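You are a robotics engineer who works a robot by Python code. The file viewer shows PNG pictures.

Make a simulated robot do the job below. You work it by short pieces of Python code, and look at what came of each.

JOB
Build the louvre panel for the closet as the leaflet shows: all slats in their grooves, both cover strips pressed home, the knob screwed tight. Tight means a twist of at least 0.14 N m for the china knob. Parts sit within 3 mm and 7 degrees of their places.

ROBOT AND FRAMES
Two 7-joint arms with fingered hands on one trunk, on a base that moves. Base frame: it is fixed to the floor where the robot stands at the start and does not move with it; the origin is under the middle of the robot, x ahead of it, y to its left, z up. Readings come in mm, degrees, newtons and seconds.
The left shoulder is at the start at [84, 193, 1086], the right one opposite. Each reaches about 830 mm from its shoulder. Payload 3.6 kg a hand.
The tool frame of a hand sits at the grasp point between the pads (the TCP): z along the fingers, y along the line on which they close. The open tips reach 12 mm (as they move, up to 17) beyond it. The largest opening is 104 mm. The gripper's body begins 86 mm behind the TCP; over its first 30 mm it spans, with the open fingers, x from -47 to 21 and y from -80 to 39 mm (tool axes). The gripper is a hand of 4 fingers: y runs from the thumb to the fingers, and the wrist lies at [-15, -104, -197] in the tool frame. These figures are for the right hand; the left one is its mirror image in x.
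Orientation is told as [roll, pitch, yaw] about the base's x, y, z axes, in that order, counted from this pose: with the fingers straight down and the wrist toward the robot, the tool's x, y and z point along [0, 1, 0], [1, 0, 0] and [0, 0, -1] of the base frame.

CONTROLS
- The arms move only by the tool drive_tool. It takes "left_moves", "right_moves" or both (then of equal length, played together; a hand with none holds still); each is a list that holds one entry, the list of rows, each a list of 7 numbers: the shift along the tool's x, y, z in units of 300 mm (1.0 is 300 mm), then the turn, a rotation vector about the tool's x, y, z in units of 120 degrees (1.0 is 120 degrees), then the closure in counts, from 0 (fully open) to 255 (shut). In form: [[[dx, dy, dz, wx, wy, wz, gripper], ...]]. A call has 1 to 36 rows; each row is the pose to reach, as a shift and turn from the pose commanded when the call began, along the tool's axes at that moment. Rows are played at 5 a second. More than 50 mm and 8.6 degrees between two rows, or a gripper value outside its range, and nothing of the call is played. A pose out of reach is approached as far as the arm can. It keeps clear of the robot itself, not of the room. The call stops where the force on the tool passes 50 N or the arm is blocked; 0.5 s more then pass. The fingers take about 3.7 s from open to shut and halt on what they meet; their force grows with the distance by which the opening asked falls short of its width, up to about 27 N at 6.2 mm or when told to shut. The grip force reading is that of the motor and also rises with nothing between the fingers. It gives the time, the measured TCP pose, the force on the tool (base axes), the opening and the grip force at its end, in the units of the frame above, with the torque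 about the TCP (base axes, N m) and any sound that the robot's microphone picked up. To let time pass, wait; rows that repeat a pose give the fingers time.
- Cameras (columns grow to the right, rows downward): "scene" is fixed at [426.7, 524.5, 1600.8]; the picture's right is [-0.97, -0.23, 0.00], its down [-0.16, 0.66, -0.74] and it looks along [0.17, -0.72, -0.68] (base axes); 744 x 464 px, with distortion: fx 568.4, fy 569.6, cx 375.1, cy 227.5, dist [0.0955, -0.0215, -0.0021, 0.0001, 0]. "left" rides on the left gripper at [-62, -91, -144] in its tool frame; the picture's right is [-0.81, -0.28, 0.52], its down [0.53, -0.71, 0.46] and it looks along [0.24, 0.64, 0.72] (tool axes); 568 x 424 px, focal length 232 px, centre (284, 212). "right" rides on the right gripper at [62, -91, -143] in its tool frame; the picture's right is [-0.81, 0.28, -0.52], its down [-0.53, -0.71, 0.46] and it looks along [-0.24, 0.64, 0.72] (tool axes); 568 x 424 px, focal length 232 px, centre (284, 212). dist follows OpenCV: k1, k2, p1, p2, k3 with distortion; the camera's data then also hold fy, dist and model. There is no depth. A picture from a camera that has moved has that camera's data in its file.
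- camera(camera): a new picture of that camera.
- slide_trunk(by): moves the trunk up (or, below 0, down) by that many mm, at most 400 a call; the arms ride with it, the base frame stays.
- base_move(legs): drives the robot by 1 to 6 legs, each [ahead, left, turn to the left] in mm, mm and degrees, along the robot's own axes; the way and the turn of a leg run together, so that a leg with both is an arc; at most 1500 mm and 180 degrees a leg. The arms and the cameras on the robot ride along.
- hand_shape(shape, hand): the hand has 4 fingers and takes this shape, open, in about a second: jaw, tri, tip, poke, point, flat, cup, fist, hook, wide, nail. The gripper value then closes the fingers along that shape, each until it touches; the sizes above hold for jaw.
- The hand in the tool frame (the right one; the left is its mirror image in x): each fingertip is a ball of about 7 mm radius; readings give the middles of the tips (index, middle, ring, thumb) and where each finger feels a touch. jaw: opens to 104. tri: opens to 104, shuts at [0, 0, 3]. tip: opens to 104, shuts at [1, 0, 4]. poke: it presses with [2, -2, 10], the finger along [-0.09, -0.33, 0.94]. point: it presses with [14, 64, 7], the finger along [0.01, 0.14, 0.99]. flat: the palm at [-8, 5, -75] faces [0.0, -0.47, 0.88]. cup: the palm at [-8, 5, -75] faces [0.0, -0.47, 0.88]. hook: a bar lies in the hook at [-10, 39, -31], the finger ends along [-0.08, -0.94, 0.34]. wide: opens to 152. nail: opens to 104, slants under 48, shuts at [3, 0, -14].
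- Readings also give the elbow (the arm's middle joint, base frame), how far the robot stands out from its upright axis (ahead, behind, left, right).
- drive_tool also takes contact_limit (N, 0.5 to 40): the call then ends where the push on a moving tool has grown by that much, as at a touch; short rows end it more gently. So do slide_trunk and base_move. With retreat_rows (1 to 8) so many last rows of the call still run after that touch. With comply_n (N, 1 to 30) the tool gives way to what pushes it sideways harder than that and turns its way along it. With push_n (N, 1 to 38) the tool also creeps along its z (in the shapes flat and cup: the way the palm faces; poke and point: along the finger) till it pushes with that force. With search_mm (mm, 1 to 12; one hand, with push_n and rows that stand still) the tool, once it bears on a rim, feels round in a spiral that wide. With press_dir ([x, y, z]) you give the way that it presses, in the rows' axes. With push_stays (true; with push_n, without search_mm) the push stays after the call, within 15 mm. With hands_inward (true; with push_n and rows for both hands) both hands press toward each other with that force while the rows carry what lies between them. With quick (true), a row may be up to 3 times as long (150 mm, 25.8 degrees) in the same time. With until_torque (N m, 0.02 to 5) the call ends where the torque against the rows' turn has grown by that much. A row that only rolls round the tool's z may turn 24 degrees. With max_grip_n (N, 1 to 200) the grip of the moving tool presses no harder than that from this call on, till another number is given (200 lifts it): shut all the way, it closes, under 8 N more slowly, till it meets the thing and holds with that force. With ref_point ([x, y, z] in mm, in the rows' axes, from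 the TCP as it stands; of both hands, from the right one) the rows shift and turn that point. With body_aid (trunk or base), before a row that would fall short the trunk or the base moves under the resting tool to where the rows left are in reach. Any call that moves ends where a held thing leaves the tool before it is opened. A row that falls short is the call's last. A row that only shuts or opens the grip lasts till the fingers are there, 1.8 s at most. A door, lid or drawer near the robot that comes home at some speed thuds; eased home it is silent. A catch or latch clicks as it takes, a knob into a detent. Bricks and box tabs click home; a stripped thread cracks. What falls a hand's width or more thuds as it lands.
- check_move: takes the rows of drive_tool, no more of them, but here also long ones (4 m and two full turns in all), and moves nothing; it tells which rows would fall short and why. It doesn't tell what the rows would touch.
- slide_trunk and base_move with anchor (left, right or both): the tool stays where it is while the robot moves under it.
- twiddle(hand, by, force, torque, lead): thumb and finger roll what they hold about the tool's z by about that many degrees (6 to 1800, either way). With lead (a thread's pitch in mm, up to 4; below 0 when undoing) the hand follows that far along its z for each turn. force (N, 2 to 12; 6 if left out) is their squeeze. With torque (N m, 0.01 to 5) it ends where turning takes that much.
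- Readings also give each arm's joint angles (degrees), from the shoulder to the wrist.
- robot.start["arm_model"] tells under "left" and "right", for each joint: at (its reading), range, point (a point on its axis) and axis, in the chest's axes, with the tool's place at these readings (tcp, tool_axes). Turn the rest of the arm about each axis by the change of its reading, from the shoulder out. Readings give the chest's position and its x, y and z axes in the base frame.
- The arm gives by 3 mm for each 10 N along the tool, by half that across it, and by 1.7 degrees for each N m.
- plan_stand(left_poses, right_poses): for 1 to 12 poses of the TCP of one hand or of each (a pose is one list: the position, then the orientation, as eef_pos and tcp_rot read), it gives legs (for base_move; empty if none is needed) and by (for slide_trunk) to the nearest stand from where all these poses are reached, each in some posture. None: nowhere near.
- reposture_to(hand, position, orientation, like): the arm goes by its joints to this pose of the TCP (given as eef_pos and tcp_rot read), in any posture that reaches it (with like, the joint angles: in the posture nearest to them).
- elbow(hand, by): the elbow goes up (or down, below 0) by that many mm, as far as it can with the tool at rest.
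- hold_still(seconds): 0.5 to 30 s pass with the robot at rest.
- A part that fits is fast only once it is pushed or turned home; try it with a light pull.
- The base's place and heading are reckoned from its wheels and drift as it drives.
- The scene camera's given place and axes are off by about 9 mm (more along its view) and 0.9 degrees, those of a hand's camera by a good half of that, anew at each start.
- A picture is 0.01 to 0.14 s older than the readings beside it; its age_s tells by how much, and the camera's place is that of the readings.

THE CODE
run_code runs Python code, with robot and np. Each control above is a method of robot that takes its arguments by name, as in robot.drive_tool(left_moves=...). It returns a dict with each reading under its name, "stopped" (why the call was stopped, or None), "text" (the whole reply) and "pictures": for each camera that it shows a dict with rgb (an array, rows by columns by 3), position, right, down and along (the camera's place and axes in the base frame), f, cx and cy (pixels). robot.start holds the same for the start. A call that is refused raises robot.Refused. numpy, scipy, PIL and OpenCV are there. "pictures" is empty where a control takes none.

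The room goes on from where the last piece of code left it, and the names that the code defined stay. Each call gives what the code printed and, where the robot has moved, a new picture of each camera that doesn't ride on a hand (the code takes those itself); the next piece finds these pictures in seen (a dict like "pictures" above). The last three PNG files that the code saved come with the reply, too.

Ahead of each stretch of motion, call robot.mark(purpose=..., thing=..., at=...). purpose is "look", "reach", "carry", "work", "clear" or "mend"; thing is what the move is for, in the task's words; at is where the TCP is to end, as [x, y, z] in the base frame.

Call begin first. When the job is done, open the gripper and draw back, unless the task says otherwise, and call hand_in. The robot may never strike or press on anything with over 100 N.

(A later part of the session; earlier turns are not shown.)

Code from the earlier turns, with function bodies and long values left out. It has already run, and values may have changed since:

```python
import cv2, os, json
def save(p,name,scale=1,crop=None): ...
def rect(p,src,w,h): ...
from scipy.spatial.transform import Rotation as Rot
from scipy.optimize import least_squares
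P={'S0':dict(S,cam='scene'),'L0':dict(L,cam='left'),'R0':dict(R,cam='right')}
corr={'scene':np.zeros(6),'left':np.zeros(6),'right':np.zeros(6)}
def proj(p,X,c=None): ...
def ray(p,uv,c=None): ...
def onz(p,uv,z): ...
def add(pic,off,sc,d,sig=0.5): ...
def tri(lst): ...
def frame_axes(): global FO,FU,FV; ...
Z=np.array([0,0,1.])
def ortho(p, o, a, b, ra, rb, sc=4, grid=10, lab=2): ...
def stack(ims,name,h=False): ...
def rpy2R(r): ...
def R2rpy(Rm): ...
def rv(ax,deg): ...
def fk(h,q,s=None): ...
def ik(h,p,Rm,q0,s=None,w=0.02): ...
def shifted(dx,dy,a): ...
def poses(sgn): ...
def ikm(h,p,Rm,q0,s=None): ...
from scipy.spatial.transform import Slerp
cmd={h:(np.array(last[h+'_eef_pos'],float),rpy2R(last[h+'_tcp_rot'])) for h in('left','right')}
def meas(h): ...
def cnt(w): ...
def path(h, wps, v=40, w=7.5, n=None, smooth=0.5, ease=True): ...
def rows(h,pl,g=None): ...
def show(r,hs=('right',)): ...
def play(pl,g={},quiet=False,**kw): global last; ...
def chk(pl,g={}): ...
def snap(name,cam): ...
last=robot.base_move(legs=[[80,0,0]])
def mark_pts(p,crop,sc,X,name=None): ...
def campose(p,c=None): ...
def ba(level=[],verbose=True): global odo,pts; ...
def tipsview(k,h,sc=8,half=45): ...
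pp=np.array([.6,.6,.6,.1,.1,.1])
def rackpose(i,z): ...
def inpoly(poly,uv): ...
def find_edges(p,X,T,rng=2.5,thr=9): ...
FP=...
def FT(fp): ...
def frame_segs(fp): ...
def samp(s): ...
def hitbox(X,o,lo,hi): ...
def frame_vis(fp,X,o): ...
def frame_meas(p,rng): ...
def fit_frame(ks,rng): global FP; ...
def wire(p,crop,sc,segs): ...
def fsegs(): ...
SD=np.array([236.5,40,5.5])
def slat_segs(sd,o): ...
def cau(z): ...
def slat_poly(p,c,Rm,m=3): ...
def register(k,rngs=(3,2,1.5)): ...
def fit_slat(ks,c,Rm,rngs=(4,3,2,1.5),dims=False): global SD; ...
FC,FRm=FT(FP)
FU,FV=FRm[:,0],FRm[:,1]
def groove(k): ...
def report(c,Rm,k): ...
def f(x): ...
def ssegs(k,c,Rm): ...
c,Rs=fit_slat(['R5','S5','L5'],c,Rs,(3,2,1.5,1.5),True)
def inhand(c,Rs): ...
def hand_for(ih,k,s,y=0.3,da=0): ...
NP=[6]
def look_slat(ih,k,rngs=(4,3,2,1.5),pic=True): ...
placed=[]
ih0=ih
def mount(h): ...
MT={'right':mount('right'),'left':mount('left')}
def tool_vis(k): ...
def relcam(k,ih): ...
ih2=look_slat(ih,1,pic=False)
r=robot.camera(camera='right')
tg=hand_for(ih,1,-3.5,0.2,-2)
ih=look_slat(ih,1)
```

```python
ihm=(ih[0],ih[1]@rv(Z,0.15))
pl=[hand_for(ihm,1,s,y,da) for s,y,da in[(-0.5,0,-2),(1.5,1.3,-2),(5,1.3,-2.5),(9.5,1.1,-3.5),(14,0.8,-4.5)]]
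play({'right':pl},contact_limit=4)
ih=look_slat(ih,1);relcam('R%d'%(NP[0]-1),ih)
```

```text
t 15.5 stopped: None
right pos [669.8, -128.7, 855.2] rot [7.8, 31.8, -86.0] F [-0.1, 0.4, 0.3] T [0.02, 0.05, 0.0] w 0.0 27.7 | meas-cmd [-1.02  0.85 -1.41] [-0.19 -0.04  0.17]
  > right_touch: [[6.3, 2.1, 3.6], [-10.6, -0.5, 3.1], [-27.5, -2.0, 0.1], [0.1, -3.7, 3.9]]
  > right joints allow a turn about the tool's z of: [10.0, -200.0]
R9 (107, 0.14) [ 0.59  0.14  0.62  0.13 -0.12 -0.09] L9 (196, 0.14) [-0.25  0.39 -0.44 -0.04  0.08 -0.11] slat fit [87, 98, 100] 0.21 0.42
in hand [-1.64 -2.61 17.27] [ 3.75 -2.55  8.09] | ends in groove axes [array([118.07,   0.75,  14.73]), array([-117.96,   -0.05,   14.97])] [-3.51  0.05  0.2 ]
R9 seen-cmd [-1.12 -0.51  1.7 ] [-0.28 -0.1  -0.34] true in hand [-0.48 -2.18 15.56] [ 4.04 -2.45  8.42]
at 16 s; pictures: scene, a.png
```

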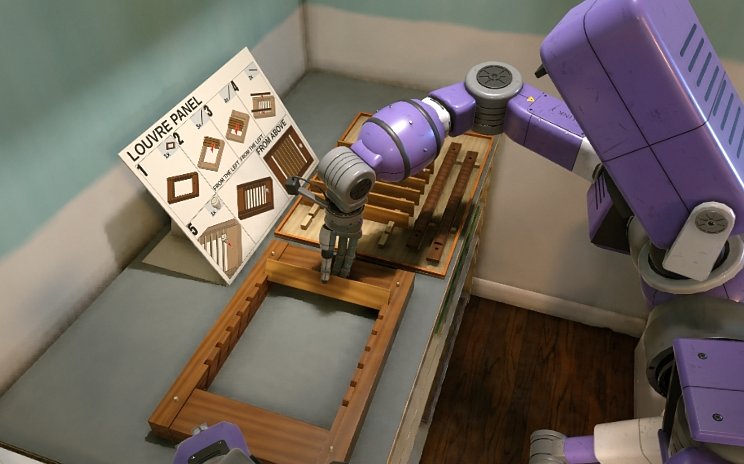

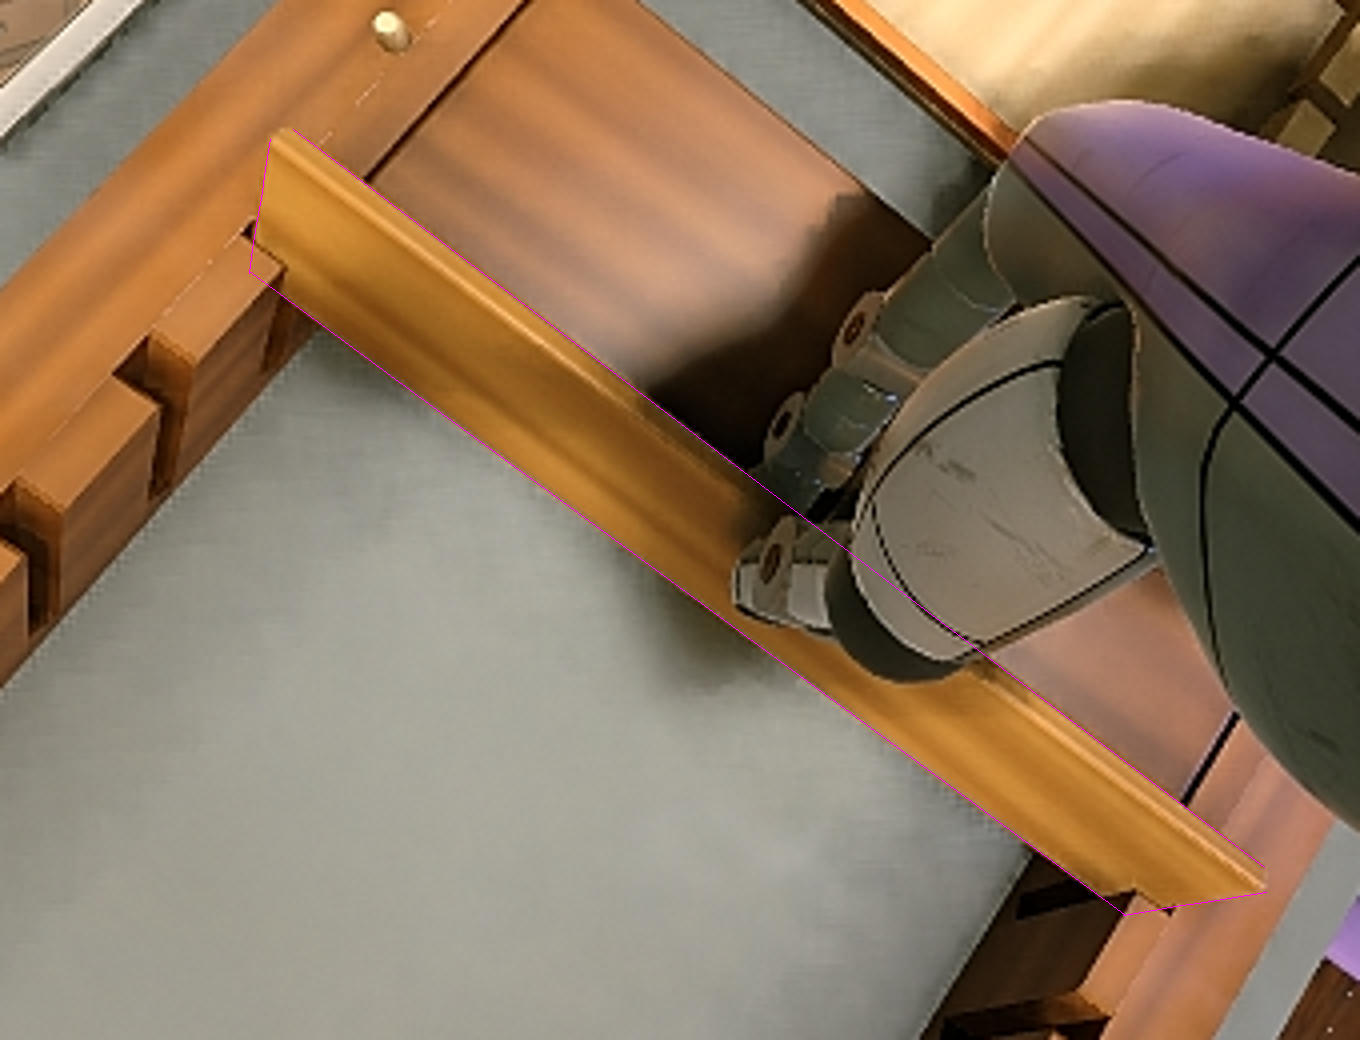

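```python
p,T=cmd['right'];g,G=groove(1)
up=p-G[:,2]*14+[0,0,8]
robot.mark(purpose='clear',thing='first slat',at=up.tolist())
play({'right':[(p,T),(p-G[:,2]*4+[0,0,1],T),(up,T)]},{'right':[cnt(13),cnt(14),cnt(19)]})
snap('Ra','right');snap('Sa','scene');snap('La','left')
save(P['Ra'],'a.png',4,(80,120,420,380));stack([wire(P['Sa'],(255,235,420,330),8,[]),wire(P['La'],(330,0,520,100),7,[])],'b.png')
```

```text
t 17.4 stopped: None
right pos [669.3, -138.5, 873.8] rot [7.9, 31.8, -85.9] F [0.4, 0.1, -0.1] T [-0.04, 0.04, 0.03] w 18.8 0.1 | meas-cmd [-0.68 -0.03 -1.56] [-0.19 -0.12  0.21]
  > right joints allow a turn about the tool's z of: [20.0, -100.0]
at 17 s; pictures: scene, a.png, b.png
```

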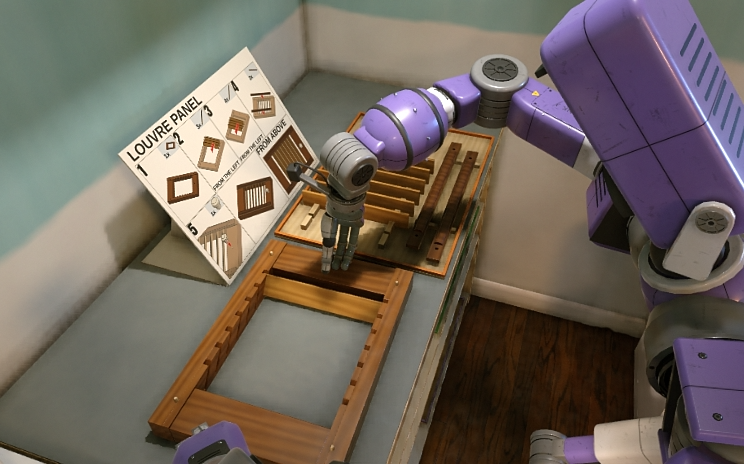

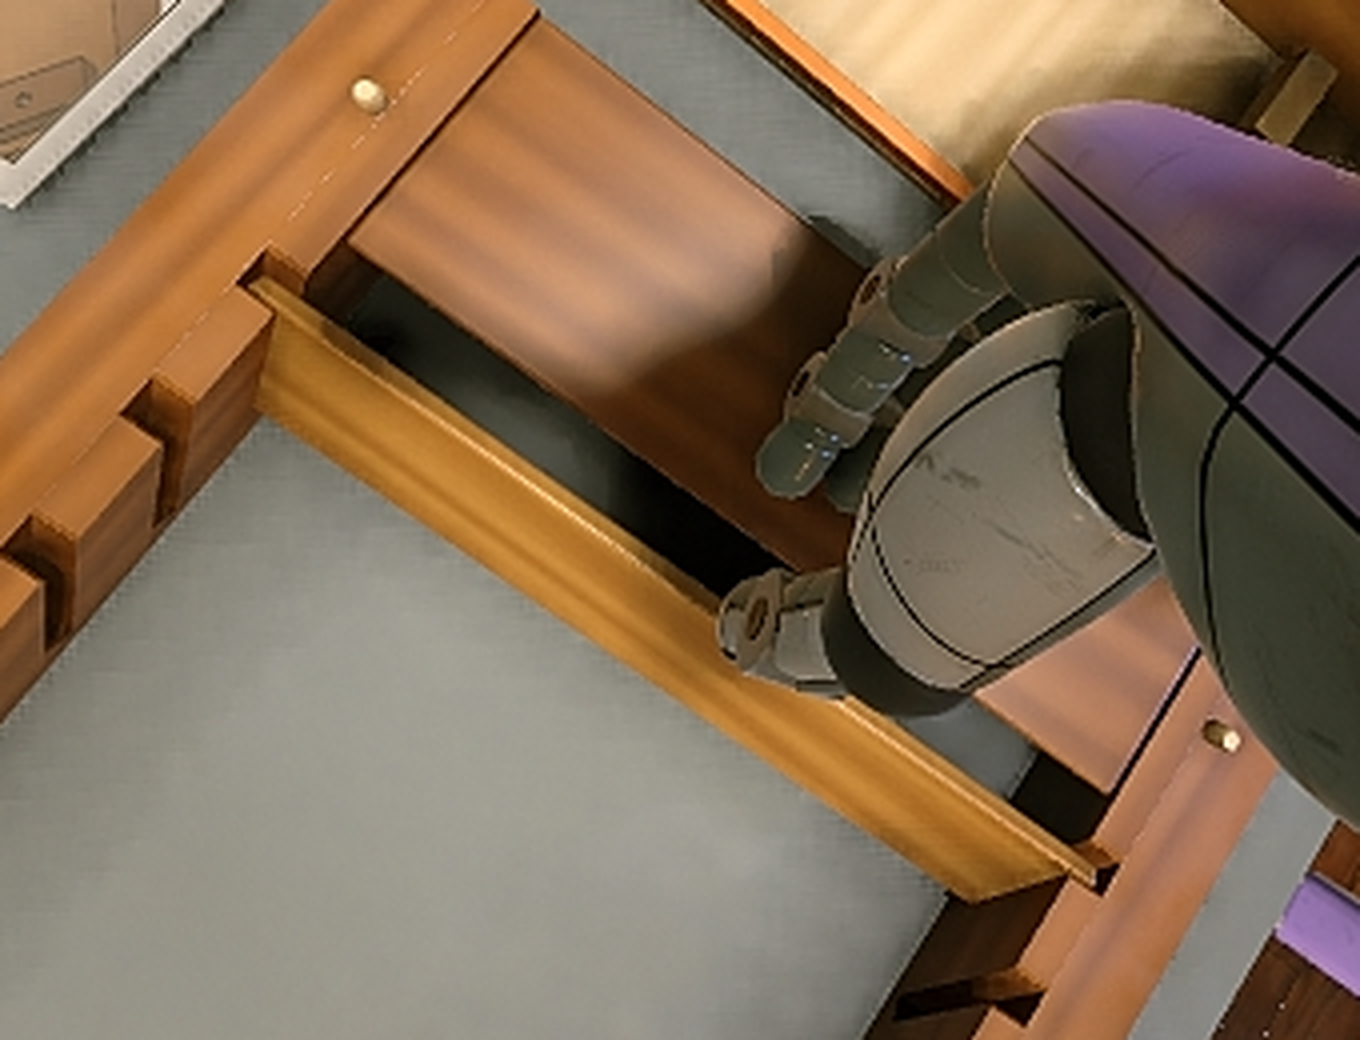

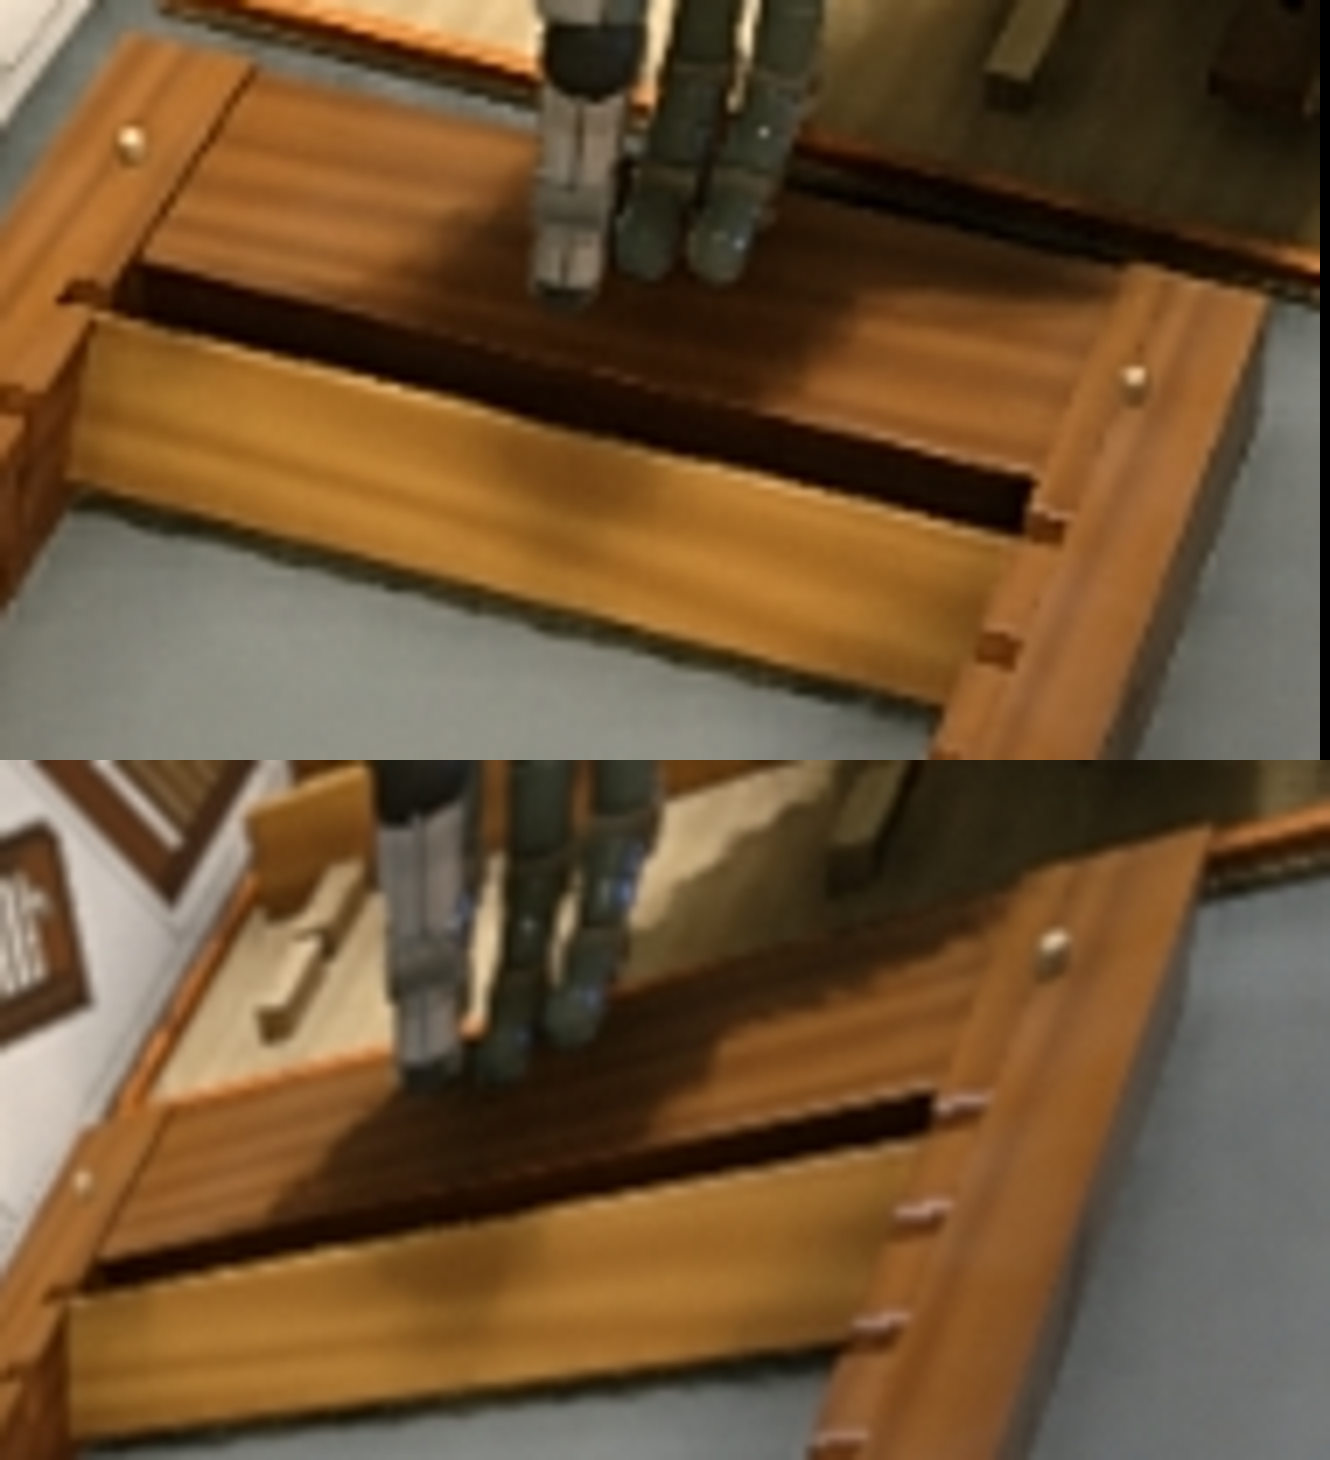

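```python
def fix_static(kk):
    cam=P[kk]['cam']
    if cam=='scene' or (cam=='left' and np.abs(P[kk]['position']-P['L5']['position']).max()<4):
        for a in('position','right','down','along','dc','Rm'):P[kk][a]=P[kk[0]+'5'][a].copy()
        return True
    return False
def refit_pose(ks,rngs=(3,2,1.5)):
    global FP,FC,FRm,FU,FV
    X0,_=samp(frame_segs(FP));stat={k:fix_static(k) for k in ks}
    for k in ks:P[k].setdefault('dc',np.zeros(6))
    d0={k:P[k]['dc'].copy()*stat[k] for k in ks};sg={k:pp*(0.02 if k[0]=='S' else .2 if stat[k] else 1) for k in ks}
    for rng in rngs:
        M={k:frame_meas(P[k],rng) for k in ks}
        def f(x):
            X=X0@rv(Z,x[2]).T+[x[0],x[1],FP[2]];r=[]
            for i,k in enumerate(ks):
                dc=x[3+6*i:9+6*i];ok,e,n=M[k];r+=[(dc-d0[k])/sg[k],cau(((proj(P[k],X[ok],corr[P[k]['cam']]+dc)-e)*n).sum(1)/(.25*rng))]
            return np.concatenate(r)
        s=least_squares(f,np.r_[FP[[0,1,3]],np.concatenate([P[k]['dc'] for k in ks])],x_scale='jac',max_nfev=30);FP[[0,1,3]]=s.x[:3]
        for i,k in enumerate(ks):P[k]['dc']=s.x[3+6*i:9+6*i]
    FC,FRm=FT(FP);FU,FV=FRm[:,0],FRm[:,1]
    print('frame',FP[:4],[int(M[k][0].sum()) for k in ks],round(np.median(np.abs(s.fun))*.25*rng,2),P[ks[0]]['dc'])
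def seated(k,s=44.):
    g,G=groove(k);return g+G@[0,.6,s-SD[1]/2],G
ks=['Ra','Sa','La']
for k in ks:fix_static(k);P[k]['mask']=[slat_poly(P[k],*seated(1),1)]
refit_pose(ks,(4,3,2,1.5))
for k in ks:P[k]['mask']=[]
c,Rs=fit_slat(ks,*seated(1));report(c,Rs,1)
wire(P['Ra'],(80,120,420,380),4,ssegs('Ra',c,Rs)+fsegs()).save('a.png')
stack([ortho(P['Ra'],FC-FP[7]*FU,FV,Z,(-140,20),(-45,10),9,10,1)],'b.png')
```

```text
frame [683.21  -1.42 839.22  -4.85] [128, 211, 199] 0.13 [ 0.45  1.   -0.22  0.02 -0.03 -0.03]
slat fit [80, 91, 99] 0.14 0.35
in hand [-0.66 -1.63 64.53] [ 7.89 -2.61  7.53] | ends in groove axes [array([119.09,  -0.25,  41.97]), array([-116.94,   -0.14,   42.02])] [ 0.6   0.01 -0.03]
at 17 s; pictures: a.png, b.png
```

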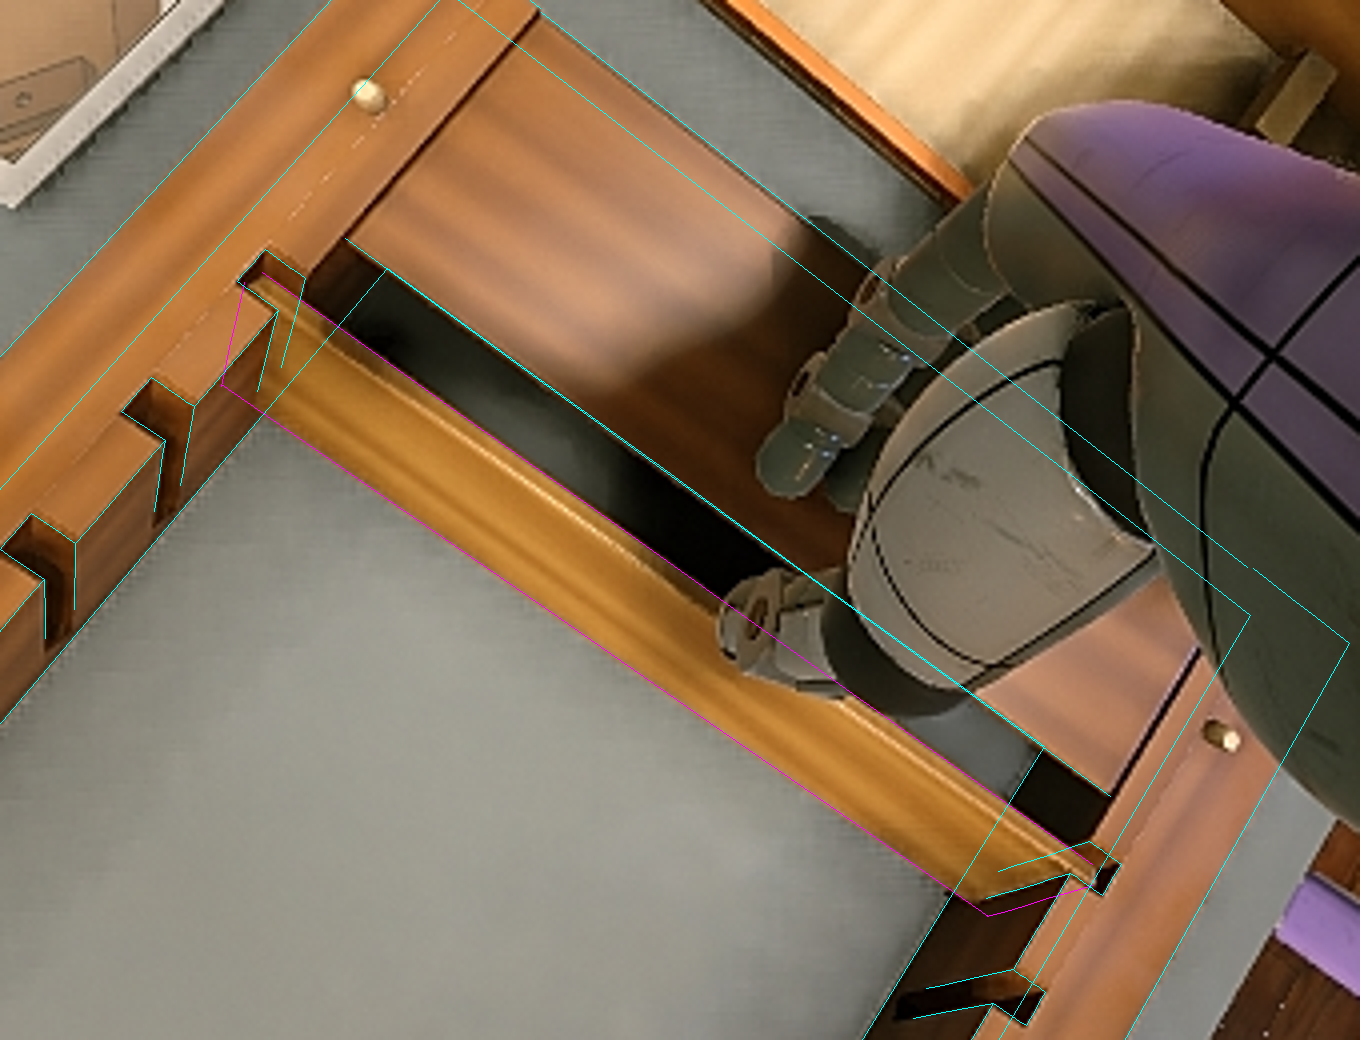

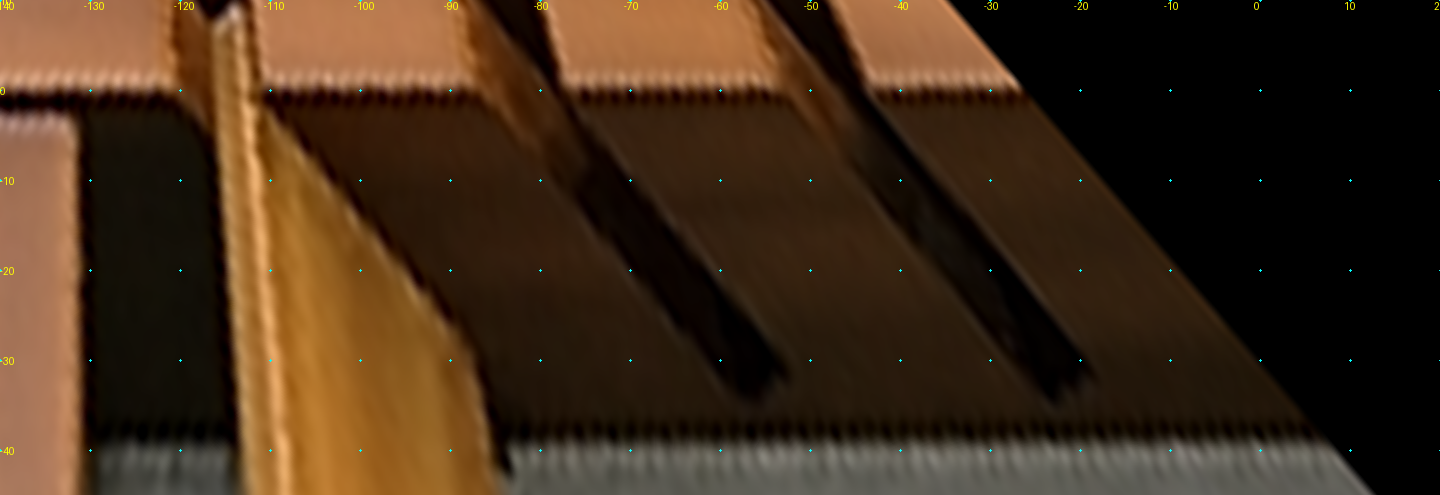

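```python
placed=[(c,Rs)]
q0=np.array(last['right_joint angles']);print(q0)
p2,Rr=rackpose(2,841.0)
qa,e,m=ikm('right',np.array([668,-175,935.]),rv(FU,24)@Rr,q0,last);print(qa,e)
for seed in([135,40,-115,72,77,-97,130],):
    qb,e,m=ikm('right',p2+[0,0,90],Rr,np.array(seed),last);print(qb,e,m)
    for t in np.linspace(0,1,9):
        a,b,j=fk('right',qa+(qb-qa)*t,last);print(a.round(),R2rpy(b).round(),j[3].round())
print('leaflet top',tri([(P['S1'],(246.4,46.6)),(P['R1'],(354.5,54))]),tri([(P['S1'],(118,154.4)),(P['L1'],(188.5,21))]))
for k in (2,3,4):
    pk,_=rackpose(k,841.);chk({'right':[(np.array([668,-175,900.]),rv(FU,24)@Rr),(pk+[0,0,50],Rr),(pk,Rr),(pk+[0,0,62],Rr),hand_for(ih,k,-30),hand_for(ih,k,20)]})
```

```text
[-46.6 142.6  77.   90.1  89.6 -82.9 142.8]
[-38.71 146.95  74.4   79.76  97.74 -97.59 139.93] 0.07254634612489602
[ 145.83   37.19 -121.63   73.59   82.35 -100.93  125.45] 0.013125871905575286 14.067186050511367
[ 668. -175.  935.] [ -1.  24. -96.] [ 431. -340. 1164.]
[ 653. -388. 1015.] [  10.   15. -113.] [ 351. -405. 1223.]
[ 561. -549. 1033.] [  12.   16. -131.] [ 261. -458. 1223.]
[ 472. -619.  965.] [   5.   22. -145.] [ 198. -493. 1170.]
[ 451. -596.  858.] [  -8.   27. -151.] [ 190. -505. 1095.]
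[ 495. -510.  784.] [ -18.   29. -146.] [ 237. -494. 1038.]
[ 564. -414.  774.] [ -18.   29. -129.] [ 314. -463. 1030.]
[ 628. -354.  823.] [ -10.   20. -109.] [ 384. -417. 1080.]
[ 680. -352.  931.] [  0.   0. -96.] [ 414. -362. 1172.]
leaflet top [ 956.35 -539.25 1065.24] [1002.6  -124.34 1065.31]
every row is in reach
right fingertips at the last pose, as now bent (base frame): [[683.0, -107.0, 839.0], [667.0, -111.0, 833.0], [649.0, -109.0, 838.0], [674.0, -80.0, 858.0]]
right hand would fall short: row 6 (row 6: joint 2 at its end (1 is at the shoulder); short by 49.0 mm and 0.0 degrees; another posture of the arm reaches the last pose; with body_aid the robot looks for a place from which the rows are in reach)
right fingertips at the last pose, as now bent (base frame): [[686.0, -73.0, 839.0], [670.0, -77.0, 833.0], [652.0, -76.0, 838.0], [677.0, -46.0, 858.0]]
right hand would fall short: row 5, 6 (row 5: joint 2 at its end (1 is at the shoulder); short by 60.0 mm and 6.0 degrees; another posture of the arm reaches the last pose; with body_aid the robot looks for a place from which the rows are in reach)
right fingertips at the last pose, as now bent (base frame): [[688.0, -39.0, 838.0], [673.0, -43.0, 833.0], [654.0, -42.0, 837.0], [680.0, -12.0, 858.0]]
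at 17 s; pictures: scene
```

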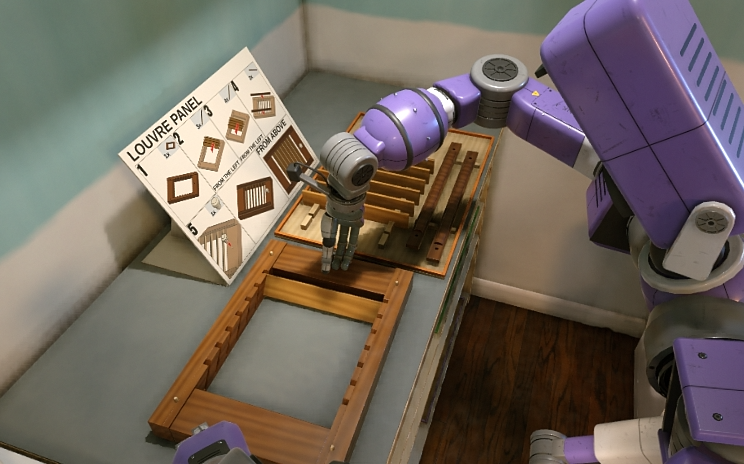

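```python
for uv in [(392,317),(407,329),(452,372),(382,376),(376,400)]:print(uv,[onz(P['R5'],uv,z).round() for z in (0,100,200,300)])
for uv in [(633,430),(637,345),(652,420),(690,268),(744,365),(470,293),(642,338)]:print('S',uv,[onz(P['S1'],uv,z).round() for z in (0,400,700)])
def Gh(k,s):return hand_for(ih,k,s,0.3,-3)
plist=[('r2',*rackpose(2,841.)),('r7',*rackpose(7,841.)),('r7u',*rackpose(7,905.)),('g7',*Gh(7,-30)),('g7i',*Gh(7,22)),('far',[805,-12,850],rpy2R([0,0,-5])),('near',[560,10,850],rpy2R([0,0,-5])),('strip2',[475,-432,822],rpy2R([0,0,-6])),('stud',[668,-165,865],rpy2R([0,0,0]))]
for b in [(80,0,20),(140,40,12),(150,90,6),(150,130,0),(130,60,12)]:
    s=shifted(*b);print(b)
    for nm,p,Rm in plist:
        q,e,m=ikm('right',np.array(p),Rm,np.array([-45,130,80,85,80,-85,130 if nm[0] in'rg' else 60]),s);print('  ',nm,q.round(),round(e,1),round(m))
    for nm,p,Rm in [('LFL',[820,146,860],rpy2R([0,0,-15])),('LNL',[575,170,860],rpy2R([0,0,-30]))]:
        q,e,m=ikm('left',np.array(p),Rm,np.array(last['left_joint angles']),s);print('  ',nm,q.round(),round(e,1),round(m))
```

```text
(392, 317) [array([-364.,    5.,    0.]), array([-260.,  -12.,  100.]), array([-156.,  -28.,  200.]), array([-52., -45., 300.])]
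(407, 329) [array([-494.,   29.,    0.]), array([-377.,   11.,  100.]), array([-261.,   -8.,  200.]), array([-144.,  -27.,  300.])]
(452, 372) [array([-949.,  150.,    0.]), array([-789.,  120.,  100.]), array([-629.,   89.,  200.]), array([-469.,   59.,  300.])]
(382, 376) [array([-479.,  322.,    0.]), array([-364.,  275.,  100.]), array([-249.,  229.,  200.]), array([-134.,  182.,  300.])]
(376, 400) [array([-514.,  457.,    0.]), array([-396.,  397.,  100.]), array([-277.,  338.,  200.]), array([-159.,  278.,  300.])]
S (633, 430) [array([-118., -495.,    0.]), array([  19., -240.,  400.]), array([122., -48., 700.])]
S (637, 345) [array([-164., -817.,    0.]), array([ -15., -481.,  400.]), array([  96., -229.,  700.])]
S (652, 420) [array([-176., -542.,    0.]), array([ -24., -275.,  400.]), array([ 90., -75., 700.])]
S (690, 268) [array([ -392., -1236.,     0.]), array([-186., -796.,  400.]), array([ -32., -466.,  700.])]
S (744, 365) [array([-480., -817.,    0.]), array([-252., -481.,  400.]), array([ -82., -229.,  700.])]
S (470, 293) [array([ 401., -918.,   -0.]), array([ 409., -557.,  400.]), array([ 414., -286.,  700.])]
S (642, 338) [array([-183., -851.,    0.]), array([ -30., -507.,  400.]), array([  85., -249.,  700.])]
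(80, 0, 20)
   r2 [-15. 119.  20.  90.  83. -86. 137.] 0.0 28
   r7 [  5.  98.   8.  71.  67. -81. 106.] 0.0 34
   r7u [ 22. 102.  -3.  72.  69. -87. 102.] 0.0 28
   g7 [-41. 140.  71.  92.  94. -83. 160.] 0.0 7
   g7i [-48. 146.  75.  87.  90. -82. 162.] 0.1 1
   far [-47. 139.  67.  80.  63. -61.  77.] 0.0 8
   near [-39. 135.  62. 136.  54. -88. 120.] 0.0 8
   strip2 [-22.  31.  74. 126.  66. -72.   3.] 0.0 18
   stud [ -9. 104.  32. 122.  56. -60.  75.] 0.0 22
   LFL [119. -17. -87.  11.  90. -46.  -8.] 19.5 6
   LNL [111.  34. -80. 108.  66. -62.  25.] 0.0 36
(140, 40, 12)
   r2 [-14. 119.  22.  99.  79. -86. 138.] 0.0 28
   r7 [  2.  98.  13.  78.  64. -81. 106.] 0.0 34
   r7u [ 20. 103.   0.  78.  69. -85. 102.] 0.1 30
   g7 [-40. 142.  73. 104.  93. -83. 166.] 0.1 5
   g7i [-50. 147.  79. 100.  86. -84. 169.] 0.1 0
   far [-47. 140.  69.  93.  59. -65.  82.] 0.0 7
   near [-42. 140.  66. 144.  53. -93. 124.] 2.1 0
   strip2 [-22.  32.  74. 125.  71. -72.  -5.] 0.0 19
   stud [ -9. 104.  32. 130.  54. -61.  75.] 0.0 14
   LFL [116.  11. -82.  61.  65. -58.  27.] 0.0 34
   LNL [112.  46. -83. 129.  58. -66.  44.] 0.0 15
(150, 90, 6)
   r2 [-21. 120.  30.  94.  77. -85. 132.] 0.0 27
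   r7 [-22. 108.  28.  66.  73. -72. 100.] 0.0 39
   r7u [-12. 107.  31.  67.  70. -81.  94.] 0.0 34
   g7 [-41. 142.  74. 105.  93. -83. 161.] 0.1 5
   g7i [-50. 147.  79. 102.  86. -84. 165.] 0.1 0
   far [-47. 141.  70.  93.  59. -62.  77.] 0.0 6
   near [-41. 137.  65. 144.  53. -88. 116.] 10.1 0
   strip2 [-20.  41.  70. 116.  74. -70. -10.] 0.0 28
   stud [-11. 105.  35. 126.  57. -55.  67.] 0.0 18
   LFL [116.  16. -82.  71.  59. -62.  38.] 0.0 39
   LNL [115.  46. -87. 135.  53. -70.  58.] 0.0 9
(150, 130, 0)
   r2 [-31. 125.  41.  85.  75. -84. 125.] 0.0 22
   r7 [-36. 121.  34.  49.  85. -65.  91.] 0.0 26
   r7u [-29. 119.  39.  50.  80. -73.  86.] 0.0 28
   g7 [-43. 144.  77. 102.  92. -84. 155.] 0.1 3
   g7i [-59. 147.  90. 101.  80. -89. 158.] 6.0 0
   far [-50. 145.  73.  89.  61. -60.  70.] 0.0 2
   near [-40. 134.  63. 144.  49. -82. 109.] 5.2 0
   strip2 [-16.  51.  63. 107.  76. -68. -13.] 0.0 37
   stud [-19. 110.  41. 120.  61. -49.  60.] 0.0 24
   LFL [116.  21. -83.  76.  57. -65.  45.] 0.0 44
   LNL [118.  45. -90. 137.  50. -73.  67.] 0.0 7
(130, 60, 12)
   r2 [-15. 118.  22.  95.  79. -85. 134.] 0.0 29
   r7 [ -8. 101.  20.  70.  68. -77. 102.] 0.0 38
   r7u [  4. 100.  21.  71.  64. -87.  96.] 0.0 28
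   g7 [-39. 139.  71. 103.  94. -82. 163.] 0.1 8
   g7i [-47. 145.  75.  99.  88. -82. 166.] 0.1 2
   far [-46. 138.  67.  92.  60. -62.  79.] 0.0 9
   near [-39. 135.  62. 144.  52. -89. 120.] 3.5 0
   strip2 [-21.  35.  74. 120.  72. -71.  -7.] 0.0 24
   stud [ -5. 101.  29. 127.  56. -59.  69.] 0.0 17
   LFL [117.   6. -84.  56.  66. -57.  26.] 0.0 29
   LNL [113.  42. -84. 126.  57. -67.  47.] 0.0 18
at 17 s; pictures: none, as the robot has not moved
```

```python
def fetch(i,name):
    p,Rk=rackpose(i,840.5);p=p+Rk@[-1,1.0,0];Rk=Rk@rv(Z,-7)
    p0,T0=cmd['right']
    mid=p0+(p-p0)*0.25;mid[2]=885
    pl=path('right',[(mid,Slerp([0,1],Rot.from_matrix([T0,Rk]))(0.35).as_matrix(),42),(p+[0,0,40]+FV*6,Rk,42),(p+[0,0,20],Rk,20),(p,Rk,12)],smooth=0.3)
    pl2=pl+[pl[-1]]*2;g=[cnt(19)]*len(pl)+[255,255]
    t=robot.check_move(right_moves=rows('right',pl2,g))['text']
    if not t.startswith('every'):print(t);return False
    robot.mark(purpose='reach',thing=name,at=p.tolist())
    play({'right':pl2},{'right':g});print(last['right_joint angles'])
    return not last['stopped']
def carry(k,name,ihn,s=-14,lift=True):
    p0,T0=cmd['right'];tg=hand_for(ihn,k,s,-1.5,-2);g,G=groove(k)
    w=[(p0+[0,0,22],T0,14),(p0+[0,3,60],T0,30)] if lift else []
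    pl=path('right',w+[(tg[0]-G[:,2]*28,tg[1],42),(*tg,20)],smooth=0.4)
    t=robot.check_move(right_moves=rows('right',pl+[hand_for(ihn,k,17,0,-4)]))['text']
    if not t.startswith('every'):print(t);return False
    robot.mark(purpose='carry',thing=name,at=hand_for(ihn,k,16)[0].tolist())
    play({'right':pl});print(last['right_joint angles'])
    return not last['stopped']
def look_slat(ih,k,rngs=(8,6,4,3,2,1.5),pic=True):
    i=NP[0];NP[0]+=1;ks=['R%d'%i,'S%d'%i,'L%d'%i]
    p,T=cmd['right'];c,Rs=p+T@ih[0],T@ih[1]
    for kk,cam in zip(ks,('right','scene','left')):
        snap(kk,cam);fix_static(kk)
        P[kk]['mask']=[slat_poly(P[kk],c,Rs,5)]+[cv2.convexHull(np.float32(proj(P[kk],np.array([[a*108,b*3,e*20] for a in(1,-1) for b in(1,-1) for e in(1,-1)])@seated(j,42)[1].T+seated(j,42)[0])))[:,0] for j in range(1,k)]
    refit_pose(ks,(4,3,2,1.5))
    for kk in ks:P[kk]['mask']=[]
    c,Rs=fit_slat(ks,c,Rs,rngs);report(c,Rs,k)
    if pic:
        wire(P[ks[0]],(80,80,440,400),4,ssegs(ks[0],c,Rs)).save('a.png')
        ims=[]
        for kk in ks[1:]:
            u,v=proj(P[kk],c).astype(int);ims.append(wire(P[kk],(u-80,v-40,u+110,v+45),7,ssegs(kk,c,Rs)))
        stack(ims,'b.png')
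    return inhand(c,Rs)
ihn=(np.array([-1.2,-2.3,16.0]),Rot.from_rotvec(np.radians([3,-2.6,8.1])).as_matrix())
if fetch(2,'second slat') and carry(2,'second slat',ihn):
    ih=look_slat(ihn,2)
```

```text
t 20.9 stopped: None
right pos [678.1, -354.0, 840.7] rot [0.4, -0.1, -88.8] F [0.9, 0.4, -0.2] T [-0.01, -0.02, 0.12] w 0.0 27.0 | meas-cmd [-0.6  -1.58  0.2 ] [-0.09 -0.4   0.36]
  > left_mean force: [-0.04, -0.05, -0.2]
  > right_mean force: [-0.26, -0.52, 0.11]
  > right_touch: [[4.4, 4.0, 4.1], [-10.3, 1.4, 3.4], [-26.7, -1.1, 1.6], [0.5, -3.0, 3.4]]
  > right joints allow a turn about the tool's z of: [20.0, -180.0]
[-45.0, 139.3, 61.4, 78.6, 72.5, -92.7, 126.8]
right hand would fall short: row 12 (row 12: joint 2 at its end (1 is at the shoulder); short by 13.0 mm and 1.0 degrees; another posture of the arm reaches the last pose; with body_aid the robot looks for a place from which the rows are in reach)
right fingertips at the last pose, as now bent (base frame): [[681.0, -98.0, 848.0], [665.0, -98.0, 847.0], [647.0, -98.0, 848.0], [675.0, -86.0, 856.0]]
at 21 s; pictures: scene
```

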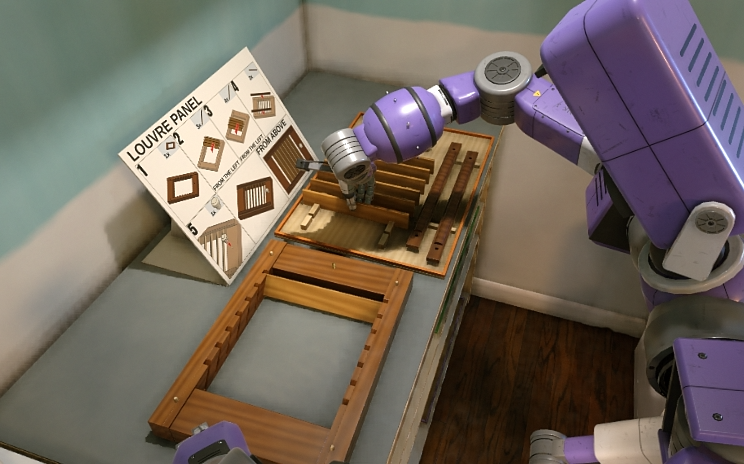

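```python
def rk(i,z):
    p,Rk=rackpose(i,z);return p,Rk@rv(Z,-7)
plist=[('r7',*rk(7,841.)),('g7i',*hand_for(ihn,7,17,0,-4.5)),('far',[807,-12,850],rpy2R([0,0,-5])),('far3',[807,-12,850],rpy2R([0,0,3])),('near',[560,10,850],rpy2R([0,0,-5])),('strip2',[475,-432,822],rpy2R([0,0,-6])),('dNR',[547,-150,860],rpy2R([0,0,15]))]
for b in [(110,20,22),(115,40,20),(120,30,25),(110,60,18),(120,0,26)]:
    s=shifted(*b);print(b)
    for nm,p,Rm in plist:
        q,e,m=ikm('right',np.array(p),Rm,np.array([-45,130,80,85,80,-85,130 if nm[0] in'rg' else 60]),s);print('  ',nm,q.round(),round(e,1),round(m))
    for nm,p,Rm in [('LFL',[820,146,860],rpy2R([0,0,-10]))]:
        q,e,m=ikm('left',np.array(p),Rm,np.array(last['left_joint angles']),s);print('  ',nm,q.round(),round(e,1),round(m))
```

```text
(110, 20, 22)
   r7 [-23.  78.  57.  79.  47. -89.  92.] 0.0 26
   g7i [-42. 138.  68.  99.  91. -80. 168.] 0.1 4
   far [-41. 131.  60.  92.  61. -61.  83.] 0.0 16
   far3 [-39. 130.  58.  93.  63. -55.  75.] 0.0 17
   near [-35. 131.  56. 144.  54. -89. 125.] 2.2 0
   strip2 [-24.  24.  80. 124.  71. -73.  -6.] 0.0 20
   dNR [-20.  67.  55. 144.  64. -74.  41.] 24.6 0
   LFL [120. -21. -88.  13.  85. -50.   2.] 3.4 2
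(115, 40, 20)
   r7 [-19.  80.  52.  76.  48. -87.  90.] 0.0 28
   g7i [-42. 138.  68. 101.  91. -79. 167.] 0.1 5
   far [-40. 131.  59.  93.  61. -60.  82.] 0.0 16
   far3 [-39. 130.  58.  94.  63. -54.  73.] 0.0 17
   near [-34. 130.  56. 144.  54. -88. 122.] 7.4 0
   strip2 [-24.  27.  80. 121.  72. -72.  -8.] 0.0 23
   dNR [-20.  65.  56. 144.  64. -73.  37.] 21.1 0
   LFL [120. -14. -88.  26.  78. -52.  13.] 0.1 9
(120, 30, 25)
   r7 [-27.  72.  64.  80.  44. -89.  88.] 0.0 26
   g7i [-36. 133.  60. 106.  92. -76. 170.] 0.1 2
   far [-35. 125.  53.  98.  60. -61.  85.] 0.0 22
   far3 [-34. 123.  51.  99.  61. -55.  77.] 0.0 24
   near [-30. 128.  52. 144.  59. -88. 124.] 18.3 0
   strip2 [-25.  20.  84. 121.  73. -73. -11.] 0.0 23
   dNR [-24.  57.  63. 144.  68. -75.  32.] 30.3 0
   LFL [120. -23. -90.  16.  84. -49.   6.] 5.0 0
(110, 60, 18)
   r7 [ -9.  86.  38.  69.  52. -82.  88.] 0.0 33
   g7i [-42. 138.  68. 100.  91. -79. 164.] 0.1 8
   far [-41. 132.  60.  91.  62. -59.  79.] 0.0 15
   far3 [-40. 130.  58.  91.  64. -53.  70.] 0.0 17
   near [-32. 128.  54. 144.  53. -85. 119.] 6.1 0
   strip2 [-22.  31.  78. 116.  72. -72.  -9.] 0.0 28
   dNR [-18.  64.  55. 144.  62. -72.  35.] 11.2 0
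   LFL [120. -14. -88.  26.  76. -52.  15.] 0.1 9
(120, 0, 26)
   r7 [-31.  70.  66.  86.  44. -92.  92.] 0.0 23
   g7i [-34. 138.  57. 103.  95. -74. 172.] 0.2 0
   far [-37. 128.  56.  97.  60. -63.  87.] 0.0 19
   far3 [-36. 126.  54.  98.  61. -57.  79.] 0.0 21
   near [-34. 132.  56. 144.  58. -91. 129.] 9.1 0
   strip2 [-25.  16.  84. 127.  71. -73.  -7.] 0.0 17
   dNR [-23.  63.  60. 144.  68. -75.  40.] 38.3 0
   LFL [120. -23. -89.  12.  87. -49.  -1.] 5.6 0
at 21 s; pictures: none, as the robot has not moved
```

```python
p0,T0=cmd['right'];tg=hand_for(ihn,2,-30,-1.5,-2)
pl=path('right',[(p0+[0,0,22],T0,14),(p0+[0,3,60],T0,30),(tg[0]+[0,-30,12],tg[1],42),(*tg,25)],smooth=0.4)
t=robot.check_move(right_moves=rows('right',pl))['text'];print(t)
if t.startswith('every'):
    robot.mark(purpose='carry',thing='second slat',at=hand_for(ihn,2,16)[0].tolist())
    play({'right':pl})
    ih=look_slat(ihn,2)
```

```text
every row is in reach
right fingertips at the last pose, as now bent (base frame): [[678.0, -128.0, 884.0], [662.0, -127.0, 883.0], [645.0, -127.0, 884.0], [672.0, -116.0, 892.0]]
t 23.4 stopped: None
right pos [672.1, -123.2, 889.1] rot [8.1, 33.8, -85.2] F [0.2, -1.4, -0.4] T [-0.02, 0.01, -0.03] w 0.0 26.8 | meas-cmd [-1.42  0.9  -1.47] [-0.42  0.16  0.06]
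  > right_touch: [[6.6, 3.3, 4.0], [-8.9, 0.8, 3.2], [-25.8, -3.1, 0.6], [-0.3, -3.5, 3.1]]
  > right joints allow a turn about the tool's z of: [10.0, -100.0]
frame [683.2   -1.44 839.22  -4.85] [145, 197, 191] 0.12 [-0.42  0.81  1.49  0.06 -0.01 -0.02]
slat fit [77, 101, 93] 0.28 0.52
in hand [-1.33 -4.4  14.85] [ 2.56 -2.3  12.03] | ends in groove axes [array([117.41,   4.49, -32.13]), array([-118.06,  -11.61,  -29.75])] [-2.32  0.5   3.92]
at 23 s; pictures: scene, a.png, b.png
```

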